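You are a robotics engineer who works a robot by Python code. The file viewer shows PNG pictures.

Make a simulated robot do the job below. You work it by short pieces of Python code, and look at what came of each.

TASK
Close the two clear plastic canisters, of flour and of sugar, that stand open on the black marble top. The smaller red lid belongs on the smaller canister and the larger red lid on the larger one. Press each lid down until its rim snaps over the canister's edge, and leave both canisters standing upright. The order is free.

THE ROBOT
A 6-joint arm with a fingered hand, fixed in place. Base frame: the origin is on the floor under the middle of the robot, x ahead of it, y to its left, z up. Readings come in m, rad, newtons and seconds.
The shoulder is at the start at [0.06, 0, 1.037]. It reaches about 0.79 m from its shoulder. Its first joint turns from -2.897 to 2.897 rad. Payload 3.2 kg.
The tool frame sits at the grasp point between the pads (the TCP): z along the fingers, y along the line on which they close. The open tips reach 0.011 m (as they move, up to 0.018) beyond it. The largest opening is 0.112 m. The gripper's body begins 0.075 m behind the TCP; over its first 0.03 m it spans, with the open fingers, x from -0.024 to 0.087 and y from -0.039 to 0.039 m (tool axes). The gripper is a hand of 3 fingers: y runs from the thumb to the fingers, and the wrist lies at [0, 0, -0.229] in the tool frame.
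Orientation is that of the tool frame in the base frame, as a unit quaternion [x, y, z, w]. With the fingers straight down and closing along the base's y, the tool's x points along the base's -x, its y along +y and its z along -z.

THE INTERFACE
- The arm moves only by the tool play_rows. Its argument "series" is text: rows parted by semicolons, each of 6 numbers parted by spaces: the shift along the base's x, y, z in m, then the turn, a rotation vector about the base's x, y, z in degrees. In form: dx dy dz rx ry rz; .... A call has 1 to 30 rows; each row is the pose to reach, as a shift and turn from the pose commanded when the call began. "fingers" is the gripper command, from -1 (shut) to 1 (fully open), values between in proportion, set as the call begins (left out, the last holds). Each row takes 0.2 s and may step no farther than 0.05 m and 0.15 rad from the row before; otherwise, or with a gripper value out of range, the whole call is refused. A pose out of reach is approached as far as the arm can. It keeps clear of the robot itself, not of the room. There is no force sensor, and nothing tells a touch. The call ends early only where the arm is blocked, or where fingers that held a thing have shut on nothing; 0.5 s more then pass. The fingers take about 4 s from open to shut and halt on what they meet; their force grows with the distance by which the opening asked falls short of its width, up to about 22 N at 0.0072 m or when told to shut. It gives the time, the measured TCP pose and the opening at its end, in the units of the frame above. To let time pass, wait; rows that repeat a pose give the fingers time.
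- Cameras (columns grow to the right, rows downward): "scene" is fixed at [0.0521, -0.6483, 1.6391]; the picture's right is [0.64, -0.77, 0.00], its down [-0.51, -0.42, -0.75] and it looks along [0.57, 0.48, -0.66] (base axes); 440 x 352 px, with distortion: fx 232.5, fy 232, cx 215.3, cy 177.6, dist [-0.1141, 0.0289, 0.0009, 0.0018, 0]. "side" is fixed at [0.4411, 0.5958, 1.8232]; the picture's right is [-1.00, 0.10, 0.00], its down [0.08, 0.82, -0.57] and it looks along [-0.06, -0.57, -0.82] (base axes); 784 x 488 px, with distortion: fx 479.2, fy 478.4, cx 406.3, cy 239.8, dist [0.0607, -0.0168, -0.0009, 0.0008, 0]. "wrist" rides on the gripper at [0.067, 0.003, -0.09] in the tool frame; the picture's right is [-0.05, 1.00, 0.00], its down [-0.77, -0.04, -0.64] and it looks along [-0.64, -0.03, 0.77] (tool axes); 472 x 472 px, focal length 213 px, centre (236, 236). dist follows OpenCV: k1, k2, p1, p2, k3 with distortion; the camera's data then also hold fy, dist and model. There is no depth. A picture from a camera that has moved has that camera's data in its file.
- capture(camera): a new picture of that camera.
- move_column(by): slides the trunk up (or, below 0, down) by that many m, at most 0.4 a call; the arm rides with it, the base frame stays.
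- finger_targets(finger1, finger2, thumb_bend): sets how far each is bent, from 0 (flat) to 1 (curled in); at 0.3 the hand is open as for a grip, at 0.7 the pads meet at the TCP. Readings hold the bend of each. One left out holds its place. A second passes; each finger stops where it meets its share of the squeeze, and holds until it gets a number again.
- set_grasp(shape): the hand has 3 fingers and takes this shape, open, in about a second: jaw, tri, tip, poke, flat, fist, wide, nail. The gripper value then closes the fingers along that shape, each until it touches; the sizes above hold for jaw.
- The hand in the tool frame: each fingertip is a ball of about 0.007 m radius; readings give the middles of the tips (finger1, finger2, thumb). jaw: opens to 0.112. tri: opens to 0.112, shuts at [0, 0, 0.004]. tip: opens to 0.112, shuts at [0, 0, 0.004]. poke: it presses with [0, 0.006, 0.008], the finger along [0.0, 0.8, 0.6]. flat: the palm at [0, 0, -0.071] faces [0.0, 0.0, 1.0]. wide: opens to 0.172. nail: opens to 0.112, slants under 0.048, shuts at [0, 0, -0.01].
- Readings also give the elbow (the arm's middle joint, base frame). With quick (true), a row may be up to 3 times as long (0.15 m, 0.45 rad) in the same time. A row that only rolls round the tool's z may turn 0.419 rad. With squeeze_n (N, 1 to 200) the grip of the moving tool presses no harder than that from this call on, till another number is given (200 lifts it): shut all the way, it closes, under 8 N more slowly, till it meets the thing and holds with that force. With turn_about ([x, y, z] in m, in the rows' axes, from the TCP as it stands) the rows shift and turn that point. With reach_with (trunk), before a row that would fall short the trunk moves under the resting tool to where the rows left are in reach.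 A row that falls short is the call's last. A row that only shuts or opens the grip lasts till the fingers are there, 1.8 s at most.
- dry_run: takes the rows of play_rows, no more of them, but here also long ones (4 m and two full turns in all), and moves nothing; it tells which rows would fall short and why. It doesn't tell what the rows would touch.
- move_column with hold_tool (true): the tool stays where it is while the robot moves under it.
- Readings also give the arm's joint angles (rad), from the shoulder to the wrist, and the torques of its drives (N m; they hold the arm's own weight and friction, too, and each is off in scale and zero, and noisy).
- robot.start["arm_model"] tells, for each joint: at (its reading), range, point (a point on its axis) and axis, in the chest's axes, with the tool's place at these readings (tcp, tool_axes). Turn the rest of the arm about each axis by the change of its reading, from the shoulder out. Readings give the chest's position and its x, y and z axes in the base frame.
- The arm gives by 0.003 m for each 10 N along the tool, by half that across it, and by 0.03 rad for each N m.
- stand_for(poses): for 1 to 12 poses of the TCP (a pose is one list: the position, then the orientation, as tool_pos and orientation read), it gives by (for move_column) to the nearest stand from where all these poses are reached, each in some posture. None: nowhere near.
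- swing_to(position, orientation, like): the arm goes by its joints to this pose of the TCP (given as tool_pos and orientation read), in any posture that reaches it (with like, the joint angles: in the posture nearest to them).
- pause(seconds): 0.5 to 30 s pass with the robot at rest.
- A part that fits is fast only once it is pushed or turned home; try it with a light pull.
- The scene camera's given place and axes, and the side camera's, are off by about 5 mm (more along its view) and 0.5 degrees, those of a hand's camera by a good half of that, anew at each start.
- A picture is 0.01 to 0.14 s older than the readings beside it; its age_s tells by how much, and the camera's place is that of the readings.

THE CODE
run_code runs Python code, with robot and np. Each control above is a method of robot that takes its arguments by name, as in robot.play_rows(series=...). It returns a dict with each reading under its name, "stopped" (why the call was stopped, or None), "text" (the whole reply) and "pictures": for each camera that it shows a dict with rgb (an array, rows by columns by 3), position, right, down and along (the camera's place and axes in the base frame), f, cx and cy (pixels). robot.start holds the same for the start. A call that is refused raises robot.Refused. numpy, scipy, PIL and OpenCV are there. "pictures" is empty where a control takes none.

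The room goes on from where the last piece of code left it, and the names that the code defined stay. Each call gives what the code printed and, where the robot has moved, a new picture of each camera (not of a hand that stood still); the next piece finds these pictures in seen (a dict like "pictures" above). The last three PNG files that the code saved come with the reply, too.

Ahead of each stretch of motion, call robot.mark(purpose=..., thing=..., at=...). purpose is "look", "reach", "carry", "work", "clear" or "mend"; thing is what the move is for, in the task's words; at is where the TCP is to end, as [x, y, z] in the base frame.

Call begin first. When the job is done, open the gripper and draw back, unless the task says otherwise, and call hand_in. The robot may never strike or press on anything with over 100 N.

Request:
begin()

```text
The code runs in /workdir/runs/start0.
time: 0.0
tool_pos: [0.2732, 0.0599, 1.2508]
orientation: [0.001, 1.0, 0.0, 0.0]
finger_gap: 0.1119
shape: jaw
bend: [0.3, 0.3, 0.3]
fingertips: [[0.0096, 0.0619, 0.0048], [-0.01, 0.062, 0.0056], [0.0008, -0.0636, 0.0045]]
joint angles: [-0.272, -0.11, 0.0, 1.225, -1.18, 2.735, -2.478]
joint torques: [-0.32, -3.38, 0.06, -3.19, 0.03, 0.02, 0.06]
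elbow: [0.0623, -0.001, 1.3339]
trunk travel left (down, up): [-0.52, 0.07]
chest position: [0.0001, 0.0007, 1.0362]
chest axes: [[1.0, -0.0002, 0.0001], [0.0002, 1.0, -0.0001], [-0.0001, 0.0001, 1.0]]
at 0 s; pictures: scene, wrist, side
```

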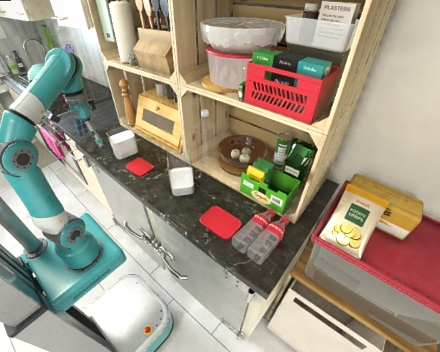

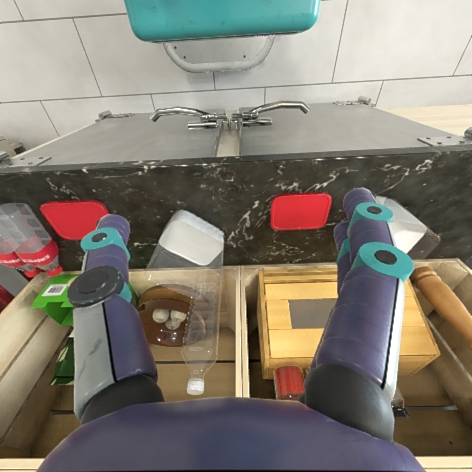

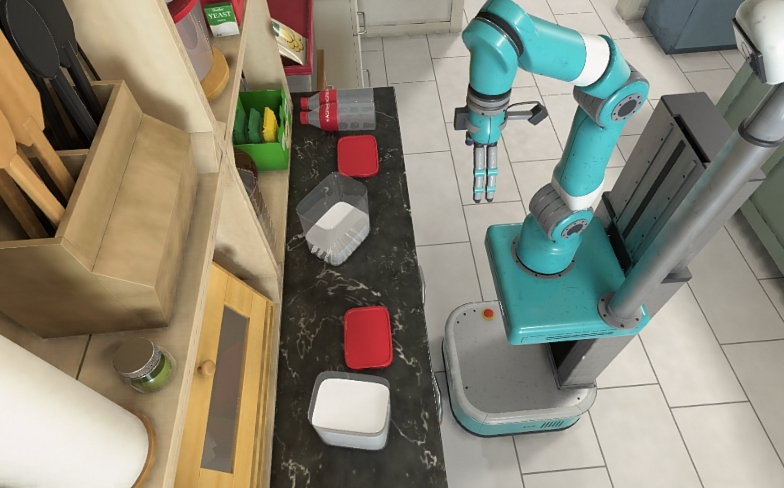

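```python
import json, os
print(os.getcwd(), os.listdir('.'))
s=robot.start
for k,v in s.items():
    if k!='pictures': print(k, v)
for c,p in s['pictures'].items():
    print(c,{k:(v if k!='rgb' else v.shape) for k,v in p.items()})
print([m for m in dir(robot) if not m.startswith('_')])
```

```text
/workdir/runs/start0 ['now.json', '.link', '.new', '.mark', '.shown', 'printed.txt', 'pics']
stopped None
text time: 0.0
tool_pos: [0.2732, 0.0599, 1.2508]
orientation: [0.001, 1.0, 0.0, 0.0]
finger_gap: 0.1119
shape: jaw
bend: [0.3, 0.3, 0.3]
fingertips: [[0.0096, 0.0619, 0.0048], [-0.01, 0.062, 0.0056], [0.0008, -0.0636, 0.0045]]
joint angles: [-0.272, -0.11, 0.0, 1.225, -1.18, 2.735, -2.478]
joint torques: [-0.32, -3.38, 0.06, -3.19, 0.03, 0.02, 0.06]
elbow: [0.0623, -0.001, 1.3339]
trunk travel left (down, up): [-0.52, 0.07]
chest position: [0.0001, 0.0007, 1.0362]
chest axes: [[1.0, -0.0002, 0.0001], [0.0002, 1.0, -0.0001], [-0.0001, 0.0001, 1.0]]
time 0.0
tool_pos [0.2732, 0.0599, 1.2508]
orientation [0.001, 1.0, 0.0, 0.0]
finger_gap 0.1119
shape jaw
bend [0.3, 0.3, 0.3]
fingertips [[0.0096, 0.0619, 0.0048], [-0.01, 0.062, 0.0056], [0.0008, -0.0636, 0.0045]]
joint angles [-0.272, -0.11, 0.0, 1.225, -1.18, 2.735, -2.478]
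joint torques [-0.32, -3.38, 0.06, -3.19, 0.03, 0.02, 0.06]
elbow [0.0623, -0.001, 1.3339]
trunk travel left (down, up) [-0.52, 0.07]
chest position [0.0001, 0.0007, 1.0362]
chest axes [[1.0, -0.0002, 0.0001], [0.0002, 1.0, -0.0001], [-0.0001, 0.0001, 1.0]]
arm_model {'at': [-0.27314, -0.10978, 0.0, 1.22592, -1.18002, 2.73563, -2.47749], 'range': [[-2.86234, 2.86234], [-1.46608, 2.05949], [0.0, 0.0], [0.03491, 2.56563], [-2.86234, 2.86234], [-2.86234, 2.86234], [-3.00197, 3.00197]], 'point': [[0.06, -0.0001, -0.1522], [0.0601, -0.0001, 0.0001], [0.0507, -0.0027, 0.0883], [0.0613, 0.0002, 0.2978], [0.1193, 0.0165, 0.3649], [0.2729, 0.0595, 0.443], [0.273, 0.0596, 0.373]], 'axis': [[-0.0001, 0.0001, -1.0], [-0.2697, 0.9629, 0.0001], [0.0, 0.0, 0.0], [-0.2697, 0.9629, 0.0001], [0.8651, 0.2423, 0.4392], [0.6823, 0.5337, -0.4996], [0.0004, 0.0006, -1.0]], 'slides': [False, False, False, False, False, False, False], 'tcp': [0.273, 0.0597, 0.2142], 'tool_axes': [[-1.0, 0.0005, -0.0004], [0.0005, 1.0, 0.0006], [0.0004, 0.0006, -1.0]]}
scene {'position': array([ 0.0521, -0.6483,  1.6391]), 'right': array([ 0.6414, -0.7672,  0.    ]), 'down': array([-0.5082, -0.4249, -0.7491]), 'along': array([ 0.5747,  0.4805, -0.6625]), 'f': 232.5, 'cx': 215.3, 'cy': 177.6, 'fy': 232.0, 'dist': array([-0.1141,  0.0289,  0.0009,  0.0018,  0.    ]), 'model': 'radial', 'age_s': 0.026, 'rgb': (352, 440, 3)}
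wrist {'position': array([0.2062, 0.063 , 1.3422]), 'right': array([ 0.0471,  0.9989, -0.0011]), 'down': array([ 0.7703, -0.0356,  0.6366]), 'along': array([ 0.6358, -0.0308, -0.7712]), 'f': 212.8, 'cx': 236.0, 'cy': 236.0, 'age_s': 0.02, 'rgb': (472, 472, 3)}
side {'position': array([0.4411, 0.5958, 1.8232]), 'right': array([-0.9953,  0.0967,  0.    ]), 'down': array([ 0.0792,  0.8155, -0.5734]), 'along': array([-0.0554, -0.5707, -0.8193]), 'f': 479.2, 'cx': 406.3, 'cy': 239.8, 'fy': 478.4, 'dist': array([ 0.0607, -0.0168, -0.0009,  0.0008,  0.    ]), 'model': 'radial', 'age_s': 0.028, 'rgb': (488, 784, 3)}
['Refused', 'start']
at 0 s; pictures: none, as the robot has not moved
```

```python
import cv2
from PIL import Image, ImageDraw
from scipy.spatial.transform import Rotation as R
from scipy.optimize import least_squares
P0=robot.start['pictures']
def Kof(p): return np.array([[p['f'],0,p['cx']],[0,p.get('fy',p['f']),p['cy']],[0,0,1.]])
def Dof(p): return np.array(p.get('dist',np.zeros(5)),float)
def Rof(p): return np.array([p['right'],p['down'],p['along']],float)
def proj(p,X):
    X=np.atleast_2d(np.array(X,float)); Xc=(X-p['position'])@Rof(p).T
    uv,_=cv2.projectPoints(Xc,np.zeros(3),np.zeros(3),Kof(p),Dof(p)); return uv.reshape(-1,2)
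def ray(p,uv):
    uv=np.atleast_2d(np.array(uv,float))
    n=cv2.undistortPointsIter(uv.reshape(-1,1,2),Kof(p),Dof(p),None,None,(3,100,1e-9)).reshape(-1,2)
    d=np.c_[n,np.ones(len(n))]@Rof(p); return d/np.linalg.norm(d,axis=1)[:,None]
def onz(p,uv,z):
    d=ray(p,uv); t=(z-p['position'][2])/d[:,2]; return p['position']+d*t[:,None]
def tri(lst):
    A=np.zeros((3,3));b=np.zeros(3)
    for p,uv in lst:
        d=ray(p,uv)[0];M=np.eye(3)-np.outer(d,d);A+=M;b+=M@p['position']
    X=np.linalg.solve(A,b); return X,[np.round(proj(p,X)[0]-uv,1) for p,uv in lst]
def crop(p,box,sc,name,pts=None,lines=None,step=10,gam=1.0):
    x0,y0,x1,y1=box
    a=p['rgb'][y0:y1,x0:x1]
    if gam!=1: a=(255*(a/255.)**gam).astype(np.uint8)
    im=Image.fromarray(cv2.resize(a,None,fx=sc,fy=sc,interpolation=cv2.INTER_CUBIC)); d=ImageDraw.Draw(im)
    T=lambda u,v:((u-x0+.5)*sc,(v-y0+.5)*sc)
    for u in range((x0//step+1)*step,x1,step):
        X,_=T(u,0); d.line([(X,0),(X,6)],fill='yellow'); d.text((X-8,7),str(u),fill='yellow')
    for v in range((y0//step+1)*step,y1,step):
        _,Y=T(0,v); d.line([(0,Y),(6,Y)],fill='yellow'); d.text((8,Y-5),str(v),fill='yellow')
    if pts is not None:
        for u,v in pts:
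            X,Y=T(u,v); d.ellipse([X-1.5,Y-1.5,X+1.5,Y+1.5],fill=(0,255,0))
    if lines is not None:
        for L,col in lines:
            d.line([T(u,v) for u,v in L],fill=col,width=1)
    im.save(name)
crop(P0['side'],(285,125,405,280),7,'a.png')
crop(P0['side'],(290,295,410,460),7,'b.png')
crop(P0['scene'],(95,115,255,250),7,'c.png')
```

```text
at 0 s; pictures: a.png, b.png, c.png
```

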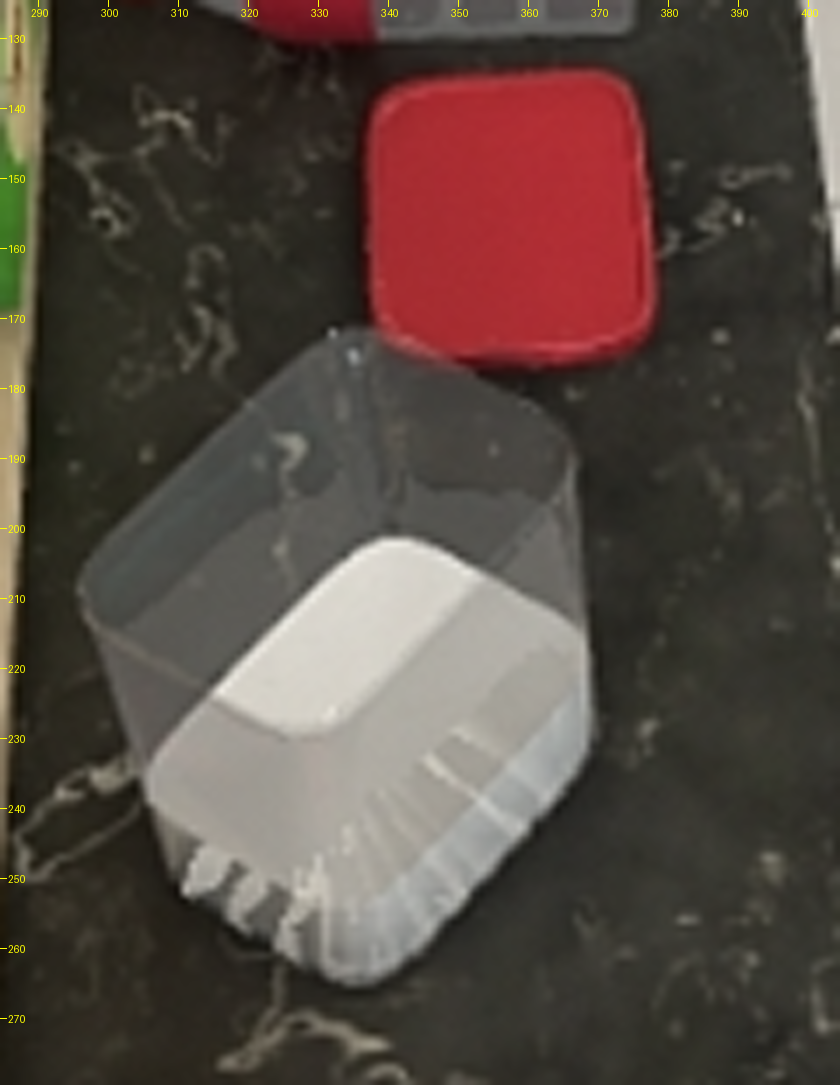

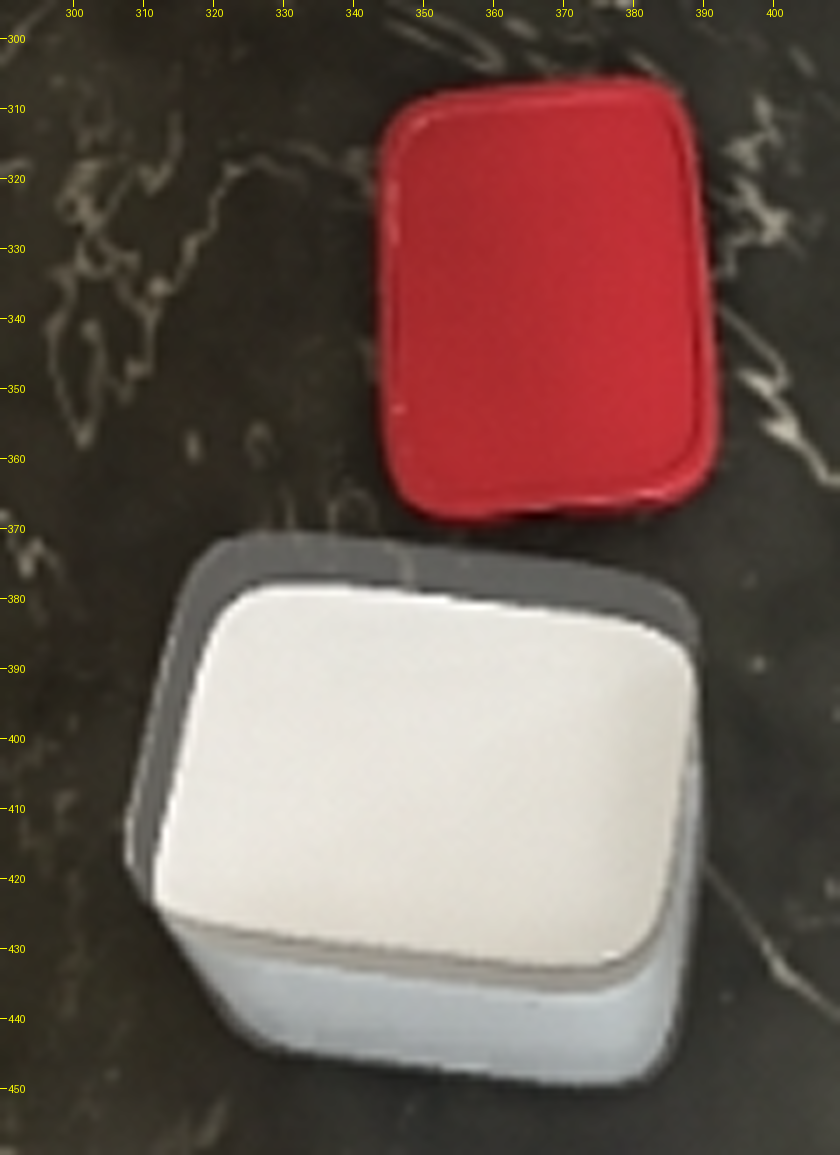

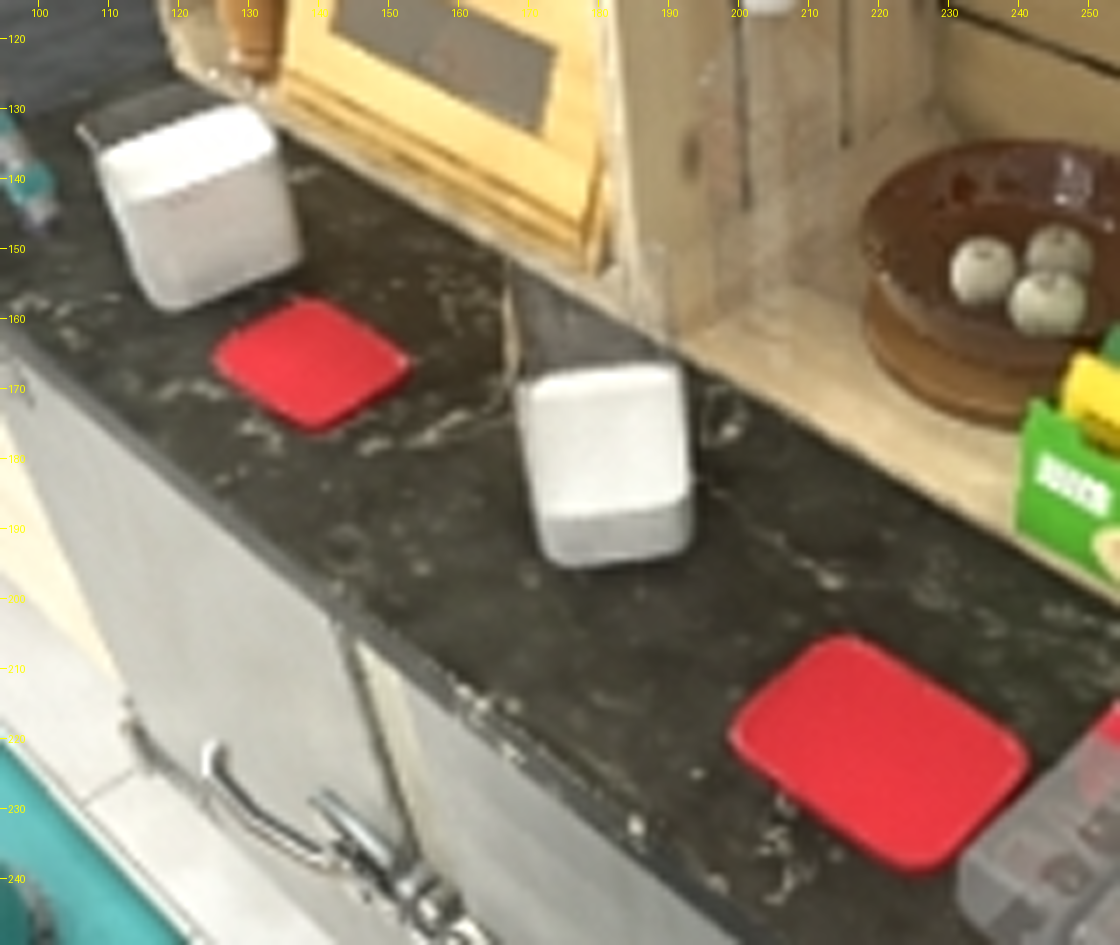

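```python
crop(P0['wrist'],(20,180,250,410),5,'a.png')
crop(P0['wrist'],(255,175,455,285),6,'b.png')
crop(P0['scene'],(0,0,440,352),3,'c.png',step=20)
print(tri([(P0['side'],(367.5,336.5)),(P0['scene'],(138.7,166.2)),(P0['wrist'],(301,212))]))
print(tri([(P0['side'],(357.5,155)),(P0['scene'],(219.8,221.5)),(P0['wrist'],(77,221))]))
```

```text
(array([0.48122579, 0.20058905, 0.93552079]), [array([-0.7, -0.9]), array([-0.3,  0.9]), array([1.3, 1.2])])
(array([ 0.47917139, -0.31295465,  0.9347106 ]), [array([ 0.3, -3.4]), array([-0.1,  0.6]), array([ 4.6, -0.2])])
at 0 s; pictures: a.png, b.png, c.png
```

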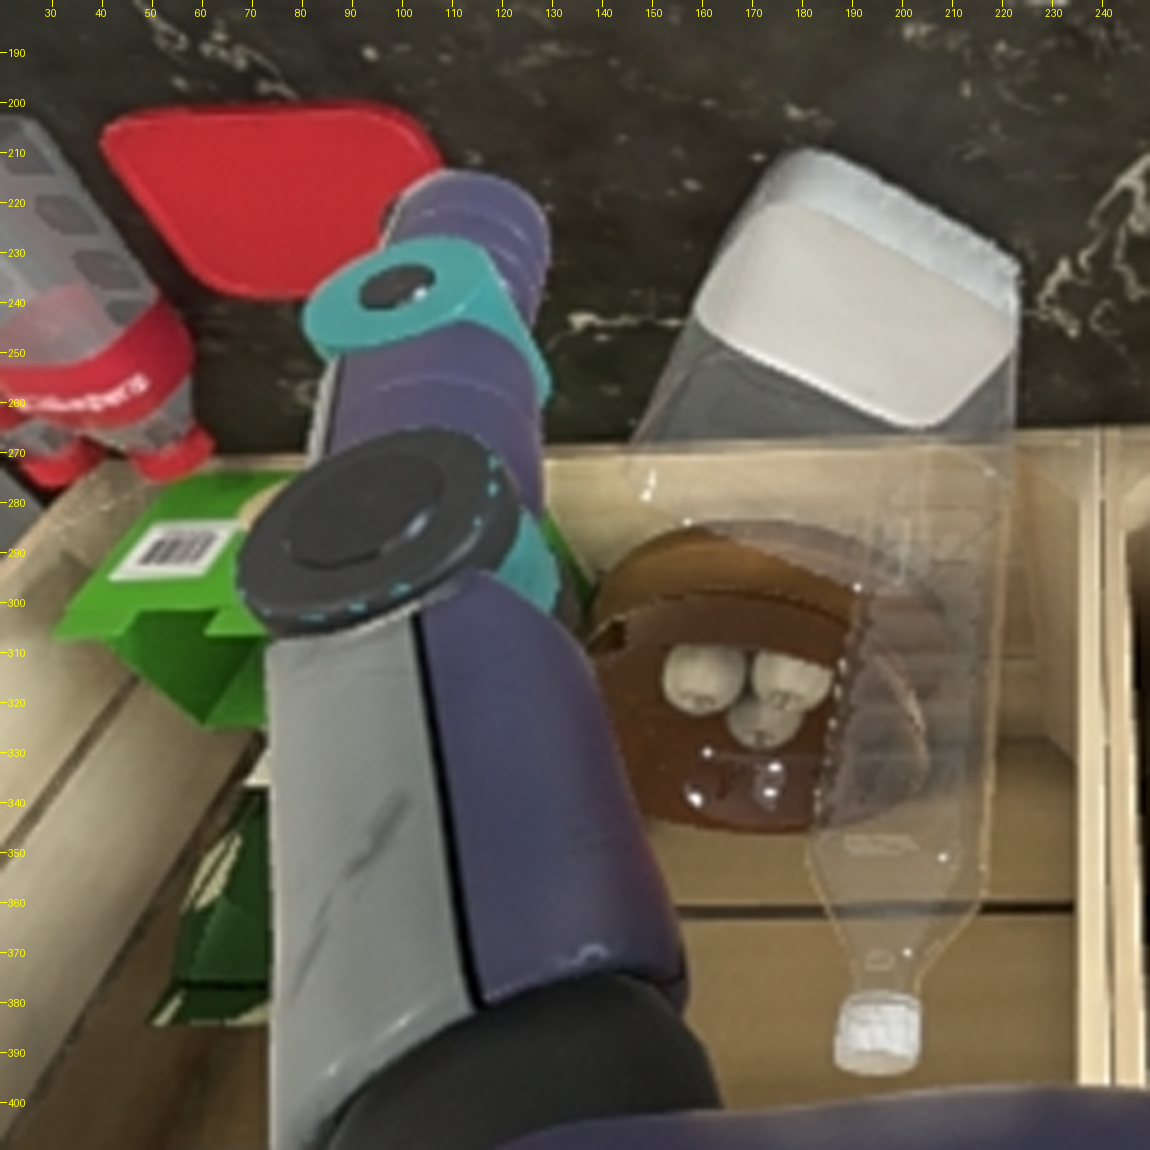

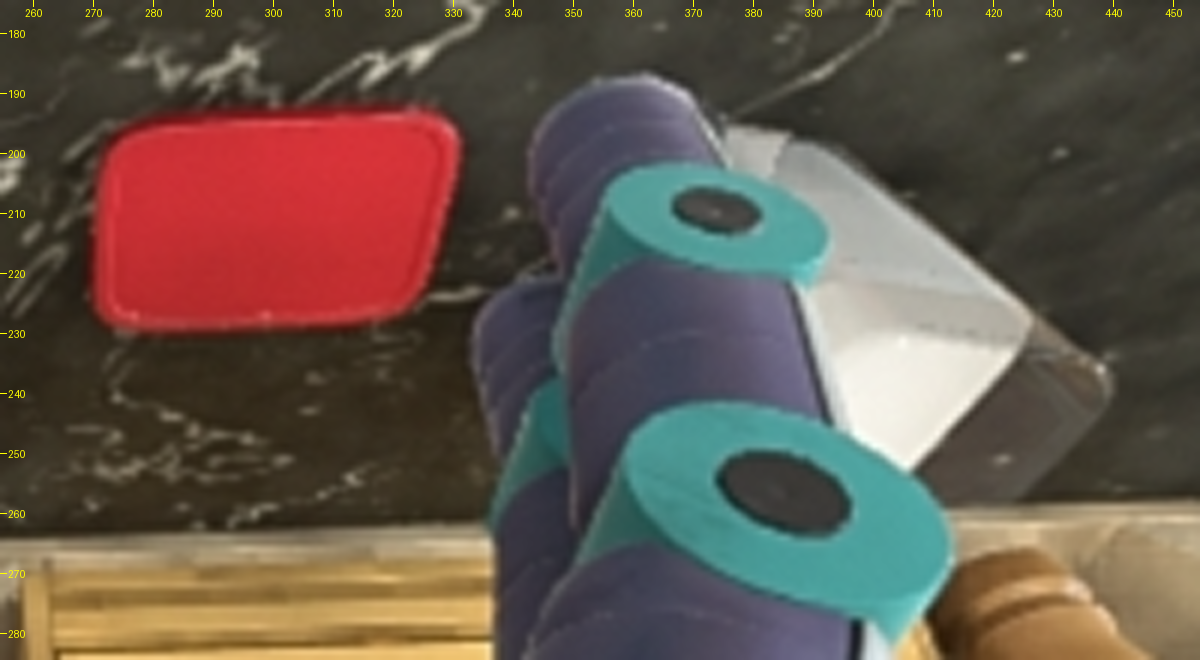

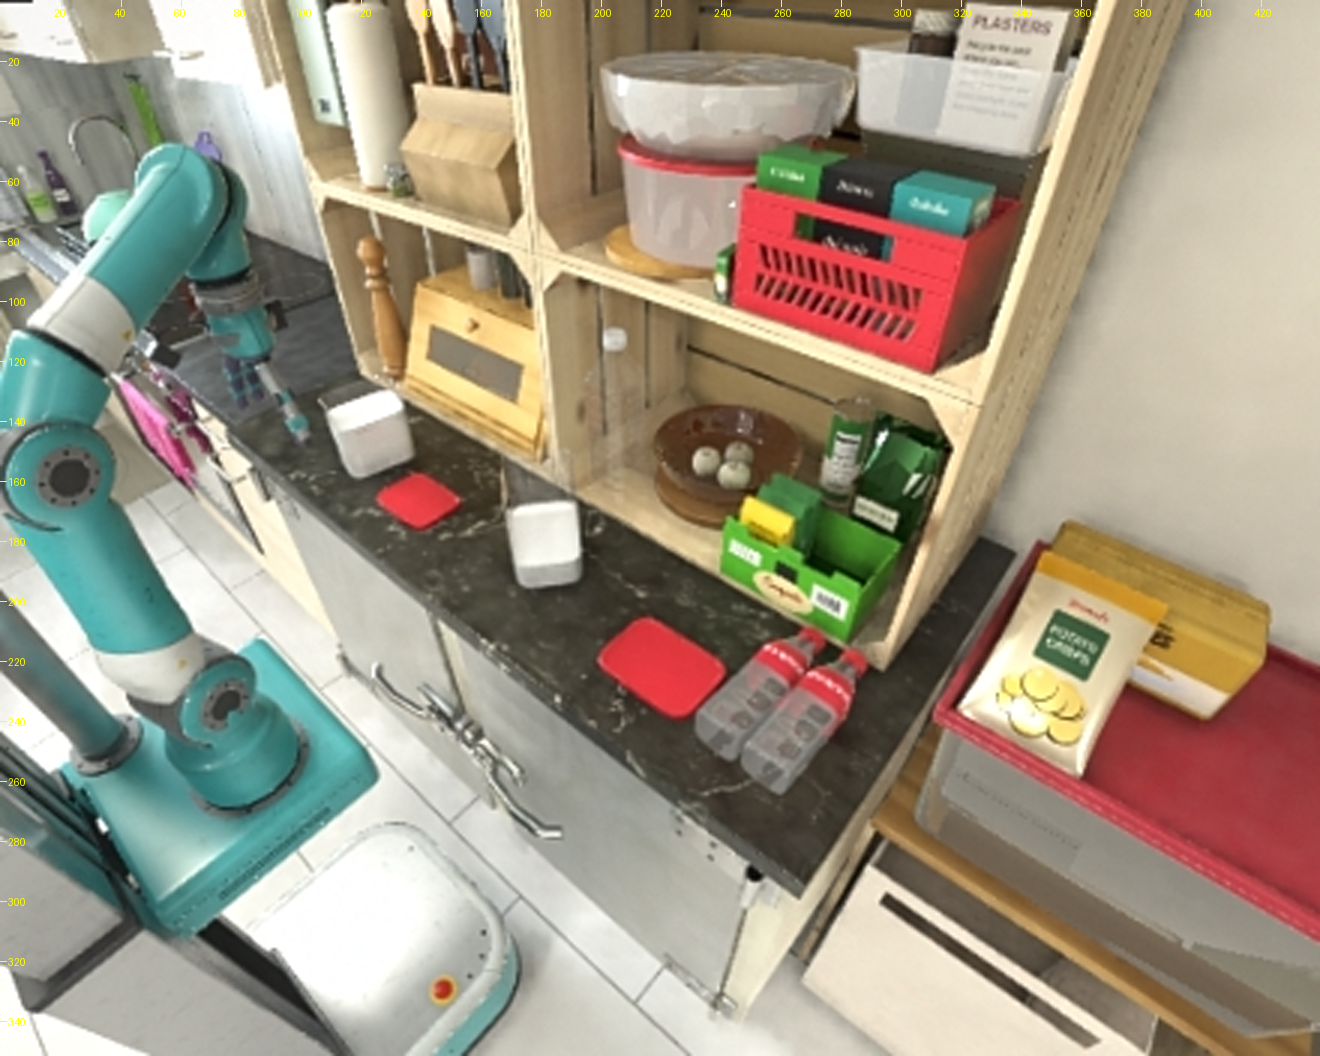

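```python
def ortho(p,z,xr,yr,res,name=None,grid=0.05,gam=1.0,lines=None):
    xs=np.arange(xr[1],xr[0],-res); ys=np.arange(yr[1],yr[0],-res)
    X,Y=np.meshgrid(xs,ys,indexing='ij')
    uv=proj(p,np.c_[X.ravel(),Y.ravel(),np.full(X.size,z)]).reshape(X.shape+(2,)).astype(np.float32)
    a=cv2.remap(p['rgb'],uv[...,0],uv[...,1],cv2.INTER_CUBIC)
    if gam!=1: a=(255*(a/255.)**gam).astype(np.uint8)
    if grid is None: return a
    im=Image.fromarray(a); d=ImageDraw.Draw(im)
    for x in np.arange(np.ceil(xr[0]/grid)*grid,xr[1],grid):
        r=(xr[1]-x)/res; d.line([(0,r),(8,r)],fill='yellow'); d.text((10,r-5),'%.2f'%x,fill='yellow')
    for y in np.arange(np.ceil(yr[0]/grid)*grid,yr[1],grid):
        c=(yr[1]-y)/res; d.line([(c,0),(c,8)],fill='yellow'); d.text((c-10,10),'%.2f'%y,fill='yellow')
    if lines:
        for L,col in lines: d.line([((yr[1]-q[1])/res,(xr[1]-q[0])/res) for q in L],fill=col,width=1)
    if name: im.save(name)
    return np.array(im)
ims=[ortho(P0[c],0.925,(0.35,0.70),(-0.6,0.55),0.0008,gam=0.7) for c in ('side','wrist','scene')]
Image.fromarray(np.vstack(ims)).save('a.png')
```

```text
at 0 s; pictures: a.png
```

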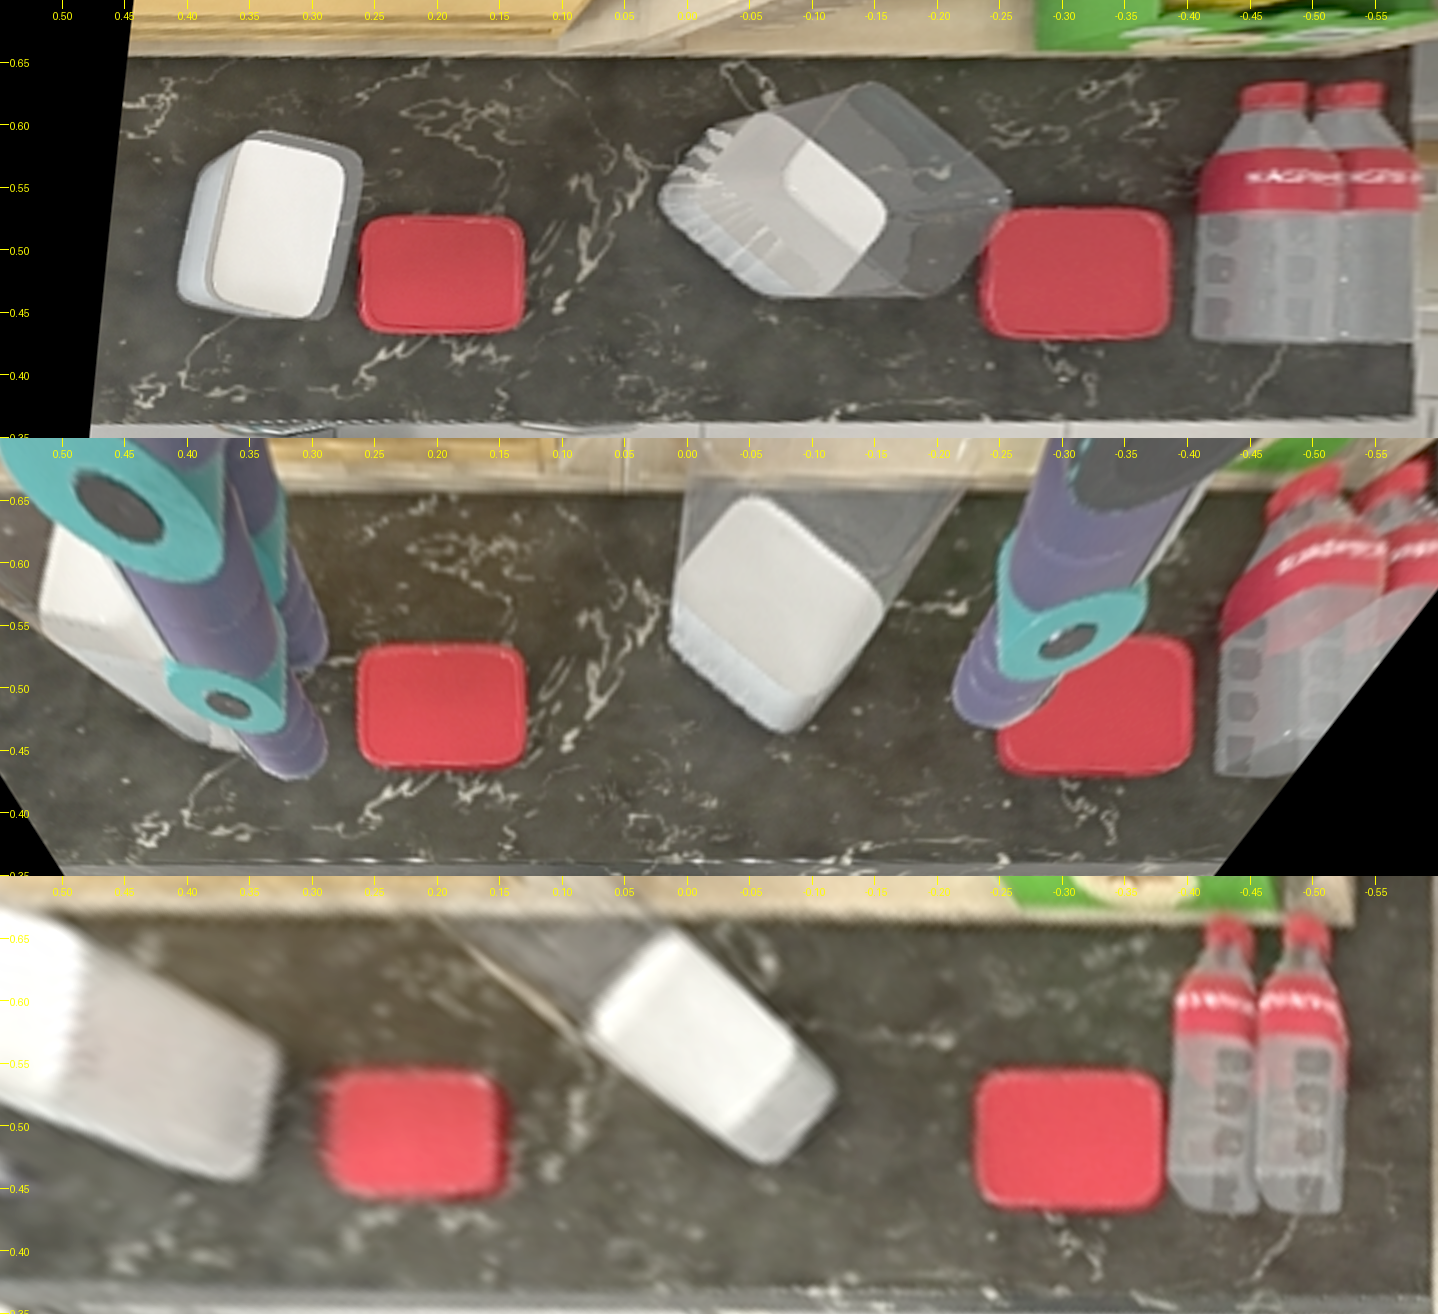

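```python
def avgcap(cam,n=6):
    acc=None
    for i in range(n):
        r=robot.capture(camera=cam); p=r['pictures'][cam]
        acc=p['rgb'].astype(float) if acc is None else acc+p['rgb']
    q=dict(p); q['rgb']=np.clip(np.round(acc/n),0,255).astype(np.uint8); q['rgbf']=acc/n
    q['cam']=cam
    return q,r
a,r=avgcap('side',2)
print(r.keys()); print(r['text'])
print(np.abs(a['rgbf']-P0['side']['rgb']).mean())
a,r=avgcap('wrist',2)
print(r['text']); print(np.abs(a['rgbf']-P0['wrist']['rgb']).mean(), a['position'],a['along'])
crop(P0['side'],(445,90,555,215),8,'a.png')
crop(P0['scene'],(35,85,115,160),10,'b.png')
```

```text
dict_keys(['stopped', 'text', 'taken', 'pictures'])
taken
0.7304535031225605
taken
2.824077731494781 [0.2062 0.063  1.3422] [ 0.6358 -0.0308 -0.7712]
at 0 s; pictures: a.png, b.png
```

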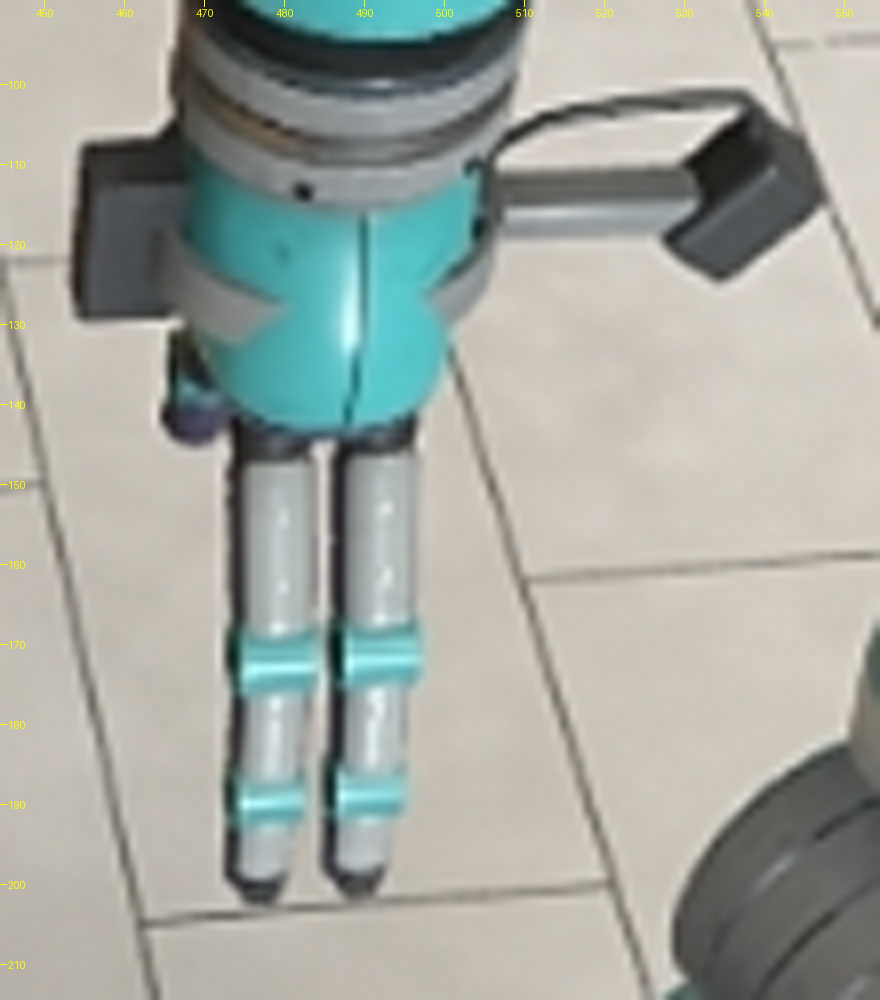

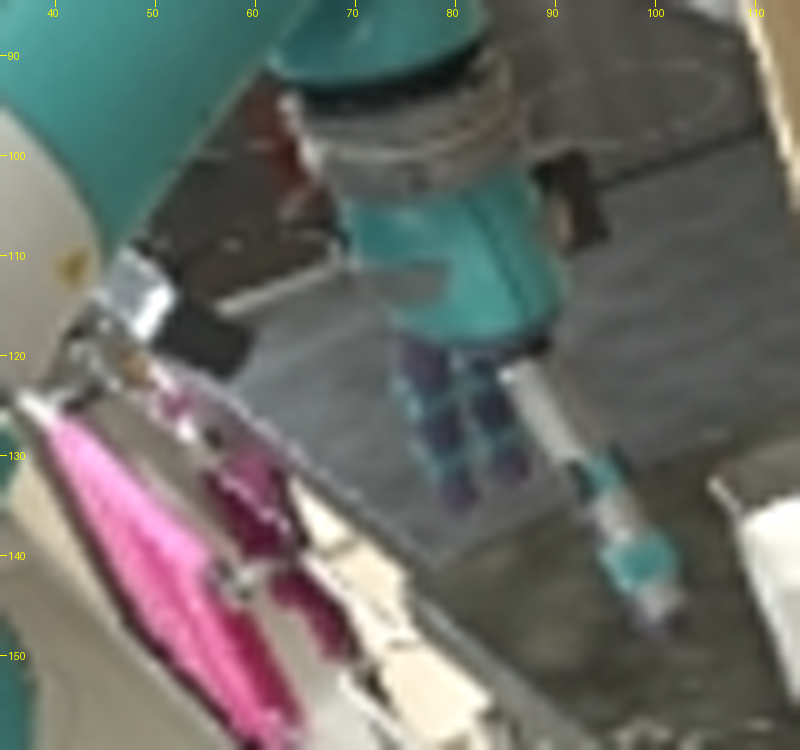

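```python
V={}
for c in ('side','scene','wrist'):
    V[c+'0'],_=avgcap(c,8)
st=robot.start
def toolT(r): return np.array(r['tool_pos'],float),R.from_quat(r['orientation']).as_matrix()
tp,tR=toolT(st)
tips=np.array(st['fingertips'])@tR.T+tp
for c in ('side','scene','wrist'): print(c,proj(P0[c],tips))
def gray(a): return cv2.cvtColor(a,cv2.COLOR_RGB2GRAY).astype(np.float32)
def match(pref,p,xy,z,half=0.022,srch=0.02,res=0.0005,blur_ref=0,blur=0):
    x,y=xy
    A=gray(ortho(pref,z,(x-half,x+half),(y-half,y+half),res,grid=None))
    B=gray(ortho(p,z,(x-half-srch,x+half+srch),(y-half-srch,y+half+srch),res,grid=None))
    if blur_ref: A=cv2.GaussianBlur(A,(0,0),blur_ref/res)
    if blur: B=cv2.GaussianBlur(B,(0,0),blur/res)
    M=cv2.matchTemplate(B,A,cv2.TM_CCOEFF_NORMED); i,j=np.unravel_index(M.argmax(),M.shape)
    if i in(0,M.shape[0]-1) or j in (0,M.shape[1]-1): return None,0
    di=.5*(M[i-1,j]-M[i+1,j])/(M[i-1,j]-2*M[i,j]+M[i+1,j]); dj=.5*(M[i,j-1]-M[i,j+1])/(M[i,j-1]-2*M[i,j]+M[i,j+1])
    return np.array([x+srch-(i+di)*res,y+srch-(j+dj)*res]),M.max()
feats=[(0.39,0.43),(0.39,0.36),(0.39,0.30),(0.405,0.25),(0.39,0.15),(0.46,0.095),(0.50,0.08),(0.54,0.06),(0.575,0.045),(0.61,0.20),(0.61,0.15),(0.63,0.24),(0.39,0.03),(0.40,-0.03),(0.385,-0.12),(0.385,-0.22),(0.40,-0.32),(0.39,-0.46),(0.61,-0.33),(0.57,-0.27),(0.58,-0.21),(0.575,0.17),(0.62,0.08),(0.43,0.39)]
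for f in feats:
    out=[]
    for c,bl in (('wrist0',0),('scene0',0.002)):
        q,sc=match(V['side0'],V[c],f,0.925,blur_ref=bl)
        out.append((None if q is None else np.round((q-f)*1000,1),round(float(sc),2)))
    print(f,out)
```

```text
side [[489.70096898 195.44745032]
 [477.25967795 196.76146133]
 [470.59061237 139.81808658]]
scene [[ 80.91562233 136.29275581]
 [ 86.28990063 134.08552313]
 [101.15343046 148.11859503]]
wrist [[356.25542641 198.84246965]
 [345.08586214 228.26124584]
 [121.67257117 221.97289701]]
(0.39, 0.43) [(array([-0.6, -2.4]), 0.98), (array([11.3, 17.4]), 0.85)]
(0.39, 0.36) [(array([-0.6, -3.1]), 0.98), (array([10. , 12.5]), 0.89)]
(0.39, 0.3) [(array([-0.5, -4. ]), 0.98), (array([ 8.6, 12.7]), 0.92)]
(0.405, 0.25) [(array([-0.3, -4.4]), 0.98), (array([ 9.1, 11.2]), 0.87)]
(0.39, 0.15) [(array([-0.5, -5.9]), 0.97), (array([7.9, 8. ]), 0.86)]
(0.46, 0.095) [(array([ 0.3, -7. ]), 0.98), (array([8. , 6.5]), 0.86)]
(0.5, 0.08) [(array([ 0.8, -7.4]), 0.98), (array([8.9, 6.3]), 0.91)]
(0.54, 0.06) [(array([ 1.4, -7.9]), 0.98), (None, 0.0)]
(0.575, 0.045) [(array([ 2. , -8.1]), 0.96), (None, 0.0)]
(0.61, 0.2) [(array([ 2.1, -5.7]), 0.89), (array([12.9, 10.7]), 0.84)]
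(0.61, 0.15) [(array([ 2.4, -6.3]), 0.93), (array([13.1,  7.9]), 0.5)]
(0.63, 0.24) [(array([ 2.1, -5.3]), 0.89), (array([12.8, 11. ]), 0.72)]
(0.39, 0.03) [(array([-0.5, -8. ]), 0.97), (array([7. , 4.3]), 0.9)]
(0.4, -0.03) [(array([-0.5, -8.8]), 0.98), (array([6.2, 3.6]), 0.97)]
(0.385, -0.12) [(array([ -0.7, -11. ]), 0.97), (array([5. , 0.2]), 0.92)]
(0.385, -0.22) [(array([ -0.6, -13.4]), 0.84), (array([ 3.4, -1.2]), 0.96)]
(0.4, -0.32) [(array([  0. , -15.3]), 0.93), (array([ 2.3, -4. ]), 0.94)]
(0.39, -0.46) [(array([15.5, -4.4]), 0.47), (array([ 0.9, -7.6]), 0.95)]
(0.61, -0.33) [(array([19.6, 18. ]), 0.13), (array([ 6.5, -5.2]), 0.94)]
(0.57, -0.27) [(None, 0.0), (array([ 7.3, -4.3]), 0.66)]
(0.58, -0.21) [(array([  1.9, -13. ]), 0.68), (array([ 6.7, -0.6]), 0.67)]
(0.575, 0.17) [(array([ 1.7, -6.1]), 0.93), (array([11.6,  8.6]), 0.89)]
(0.62, 0.08) [(array([ 2.5, -7.4]), 0.95), (array([13.2,  7.2]), 0.79)]
(0.43, 0.39) [(array([-0.6, -2.6]), 0.94), (array([10.3, 19.3]), 0.8)]
at 0 s; pictures: none, as the robot has not moved
```

```python
ims=[ortho(V[c],0.0,(-0.1,0.9),(-1.3,1.3),0.002,grid=0.1) for c in ('side0','wrist0','scene0')]
Image.fromarray(np.vstack(ims)).save('a.png')
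crop(V['wrist0'],(320,175,400,265),10,'b.png',pts=proj(P0['wrist'],tips))
crop(V['wrist0'],(80,200,150,270),10,'c.png',pts=proj(P0['wrist'],tips))
```

```text
at 0 s; pictures: a.png, b.png, c.png
```

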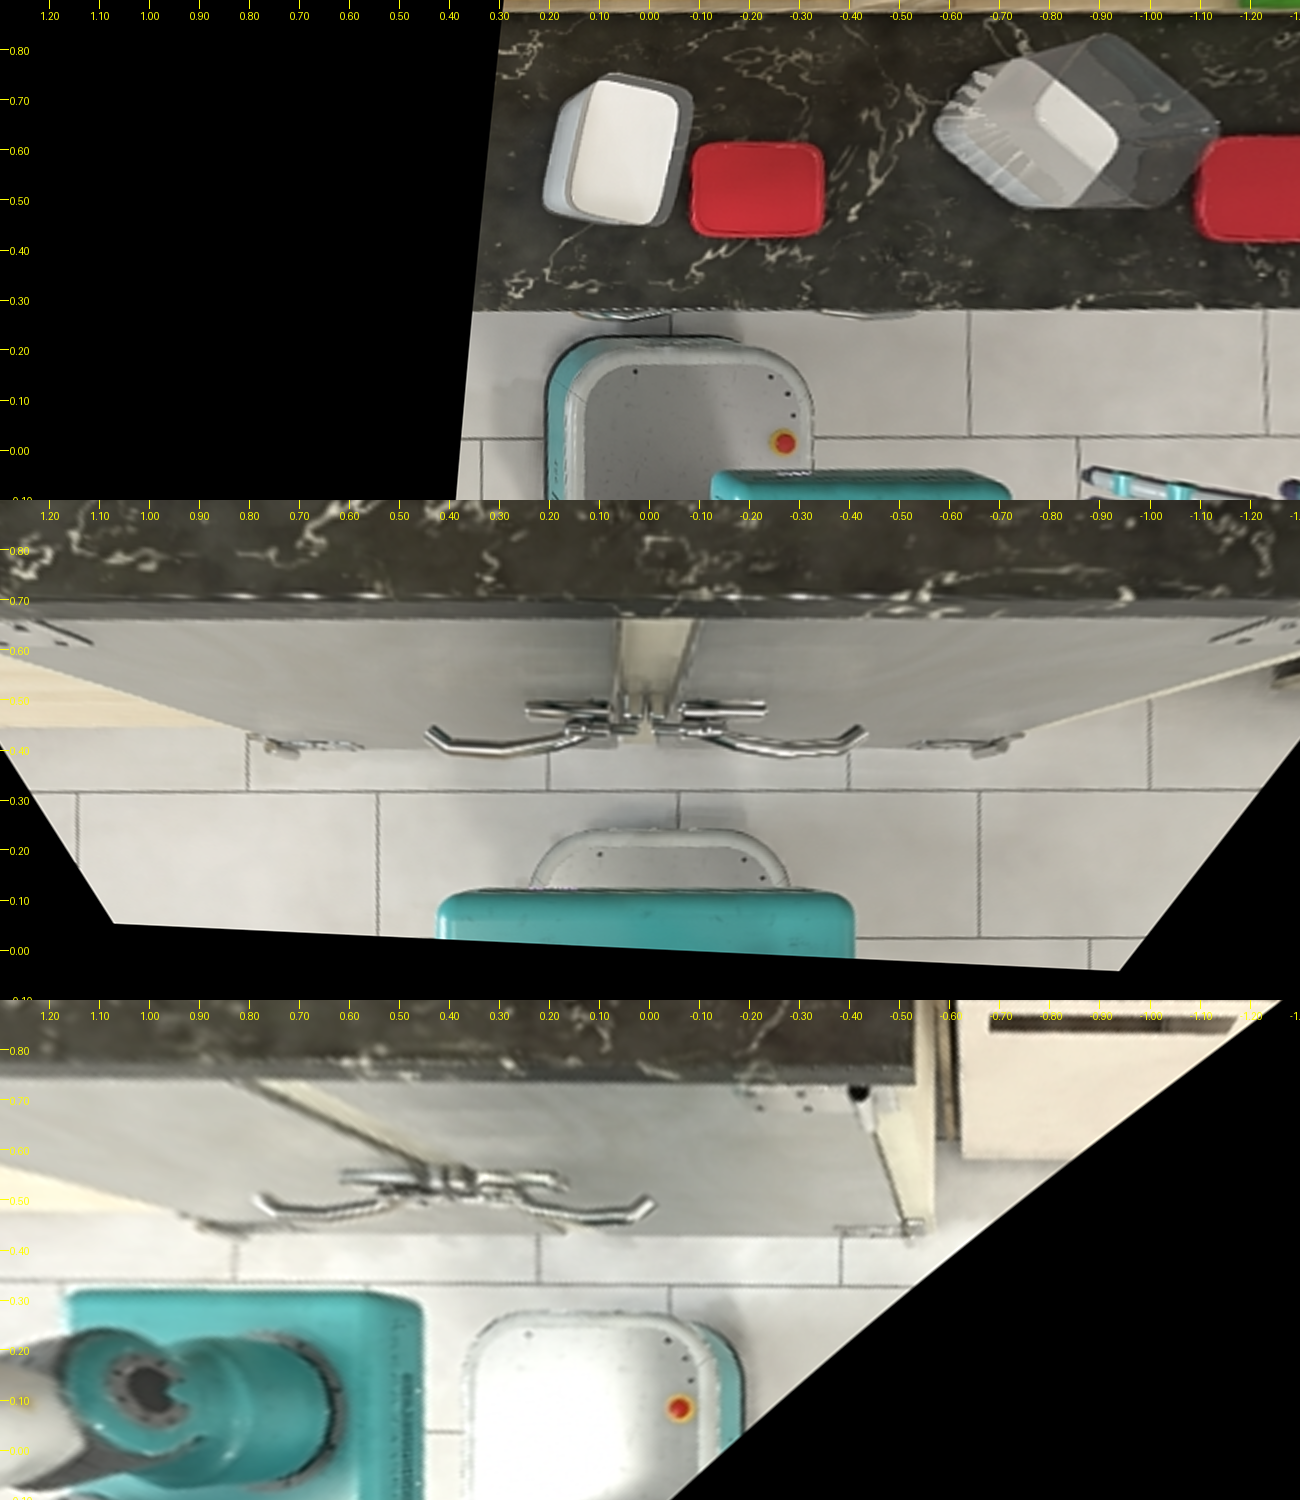

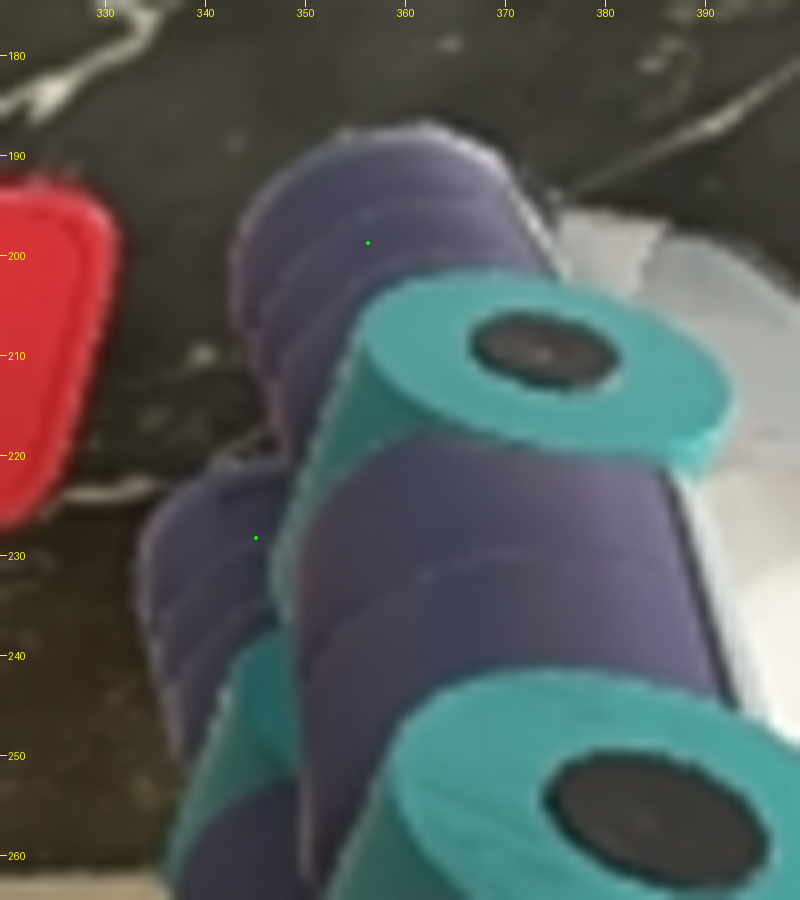

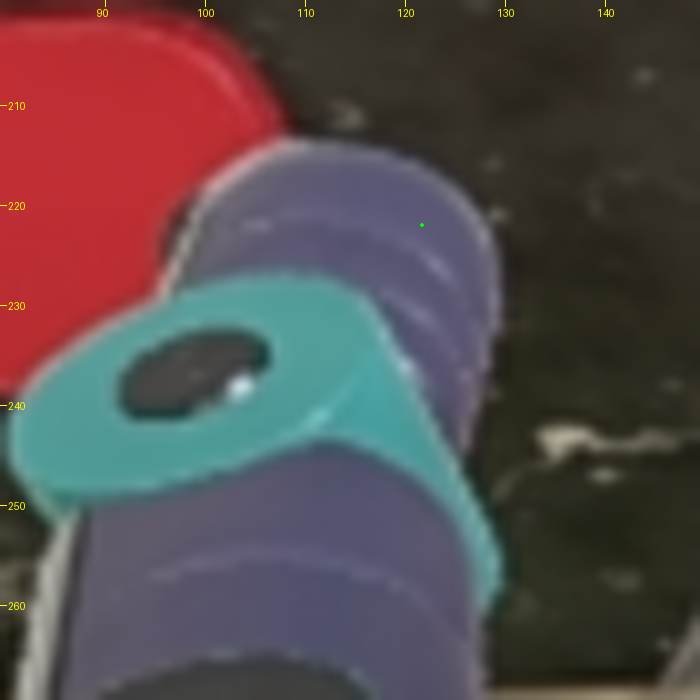

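```python
for k in V: V[k]['tool']=toolT(st)
def corr(p,d):
    # d: rotvec (camera axes, rad), shift (camera axes, m)
    q=dict(p); Rm=Rof(p); U,_,Vt=np.linalg.svd(Rm); Rm=U@Vt
    Rn=R.from_rotvec(d[:3]).as_matrix().T@Rm
    q['right'],q['down'],q['along']=Rn; q['position']=p['position']+d[3:]@Rm; return q
def fproj(p,X):
    X=np.atleast_2d(X); c=(X-p['position'])@Rof(p).T; x=c[:,0]/c[:,2]; y=c[:,1]/c[:,2]
    k1,k2,p1,p2,k3=Dof(p); r2=x*x+y*y; s=1+k1*r2+k2*r2**2+k3*r2**3
    return np.c_[p['f']*(x*s+2*p1*x*y+p2*(r2+2*x*x))+p['cx'],p.get('fy',p['f'])*(y*s+p1*(r2+2*y*y)+2*p2*x*y)+p['cy']]
proj=lambda p,X: fproj(p,np.array(X,float))
tracks=[] # dict(kind, xy, obs={view:uv})
for f in feats:
    obs={'side0':proj(V['side0'],[*f,0.925])[0]}
    for c,bl,th in (('wrist0',0,0.88),('scene0',0.002,0.84)):
        q,sc=match(V['side0'],V[c],f,0.925,blur_ref=bl,srch=0.025)
        if q is not None and sc>th: obs[c]=proj(V[c],[*q,0.925])[0]
    if len(obs)>1: tracks.append(dict(kind='top',xy=np.array(f),obs=obs))
for f,o in [((0.023,-0.658),'side0'),((0.022,-0.88),'side0'),((0.318,-0.057),'scene0'),((0.318,0.203),'scene0'),((0.32,-0.397),'scene0')]:
    q,sc=match(V['wrist0'],V[o],f,0.0,half=0.035,srch=0.04,res=0.001)
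    print(f,q,sc)
    if q is not None and sc>0.75: tracks.append(dict(kind='floor',xy=np.array(f),obs={'wrist0':proj(V['wrist0'],[*f,0])[0],o:proj(V[o],[*q,0])[0]}))
ntips=np.array([[0.01,0.063,0.004],[-0.01,0.063,0.004],[0,-0.064,0.003]])@tR.T+tp
known=[('wrist0',ntips[0],(357.5,201.5),2.5),('wrist0',ntips[1],(346,232.5),2.5),('wrist0',ntips[2],(114.5,227),2.5),
('side0',ntips[0],(488.9,197.6),1.),('side0',ntips[1],(476.7,198.3),1.),('side0',ntips[2],(468.4,141),1.),
('scene0',ntips[0],(80.3,133.8),.7),('scene0',ntips[1],(85.7,131.2),.7),('scene0',ntips[2],(100,146),.7)]
def BA(tracks,known,extra=None,verbose=True):
    wv=sorted({k for t in tracks for k in t['obs'] if k.startswith('wrist')})
    n0=19+6*len(wv)
    x0=np.r_[np.zeros(18),0.925,np.zeros(6*len(wv)),np.concatenate([t['xy'] for t in tracks])]
    byv={}
    for i,t in enumerate(tracks):
        for k,uv in t['obs'].items(): byv.setdefault(k,[]).append((i,uv))
    byv={k:(np.array([a for a,_ in l]),np.array([b for _,b in l])) for k,l in byv.items()}
    top=np.array([t['kind']=='top' for t in tracks])
    def cams(x):
        D={'side':x[0:6],'scene':x[6:12],'wrist':x[12:18]}; C={}
        for k,p in V.items():
            C[k]=corr(p,D[p['cam']]+(x[19+6*wv.index(k):25+6*wv.index(k)] if k in wv else 0))
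        return C,D
    def res(x):
        C,D=cams(x); X=np.c_[x[n0:].reshape(-1,2),top*x[18]]; r=[]
        for k,(ii,uv) in byv.items(): r.append(((proj(C[k],X[ii])-uv)/0.3).ravel())
        for k,Xk,uv,s in known: r.append((proj(C[k],Xk)[0]-uv)/s)
        a=np.radians(0.5)
        r+= [D['side']/[a,a,a,.005,.005,.008],D['scene']/[a,a,a,.005,.005,.008],D['wrist']/(0.6*np.array([a,a,a,.005,.005,.008]))]
        r.append((x[19:n0].reshape(-1,6)/[.0015,.0015,.0015,.0004,.0004,.0004]).ravel())
        if extra: r.append(extra(x))
        return np.concatenate(r)
    s=least_squares(res,x0,loss='soft_l1',f_scale=2,x_scale=0.003)
    sd=np.sqrt(np.diag(np.linalg.inv(s.jac.T@s.jac)))
    C,D=cams(s.x)
    if verbose:
        for i,k in enumerate(D): print(k,np.round(np.degrees(D[k][:3]),2),np.round(D[k][3:]*1000,1),'sd',np.round(np.degrees(sd[6*i:6*i+3]),2),np.round(sd[6*i+3:6*i+6]*1000,1))
        print('ztop',s.x[18],sd[18],'xy sd',sd[n0:n0+2],'rms',np.sqrt(np.mean(s.fun**2)))
        for k,Xk,uv,_ in known: print(k,np.round(proj(C[k],Xk)[0]-uv,1))
    return C,D,s.x[18],s
C,D,ZT,sol=BA(tracks,known)
```

```text
(0.023, -0.658) [ 0.02464611 -0.63877921] 0.94858694
(0.022, -0.88) [ 0.02390637 -0.85660239] 0.9266847
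(0.318, -0.057) [ 0.32957413 -0.03954438] 0.9124848
(0.318, 0.203) [0.33203367 0.22205301] 0.894264
(0.32, -0.397) [ 0.32840276 -0.38126735] 0.950464
side [ 0.35 -0.08  0.24] [ 2.1  1.7 -3.9] sd [0.11 0.15 0.17] [2.3 1.7 3.2]
scene [-0.53 -0.12 -0.22] [ 2.6 -1.6  1.1] sd [0.13 0.17 0.16] [3.2 2.4 3.2]
wrist [-0.04 -0.05  0.16] [ 2.1 -1.5  2.6] sd [0.14 0.16 0.17] [0.8 0.8 1. ]
ztop 0.9249342315097236 0.0012918934573489425 xy sd [0.00158717 0.00175408] rms 0.2611905160601212
wrist0 [ 0.8 -1.1]
wrist0 [ 0.8 -0.5]
wrist0 [-0.5  0.5]
side0 [-0.  -0.2]
side0 [-0.4  0.1]
side0 [0.5 0.4]
scene0 [-0.   0.1]
scene0 [0.  0.2]
scene0 [ 0.9 -0.4]
at 0 s; pictures: none, as the robot has not moved
```

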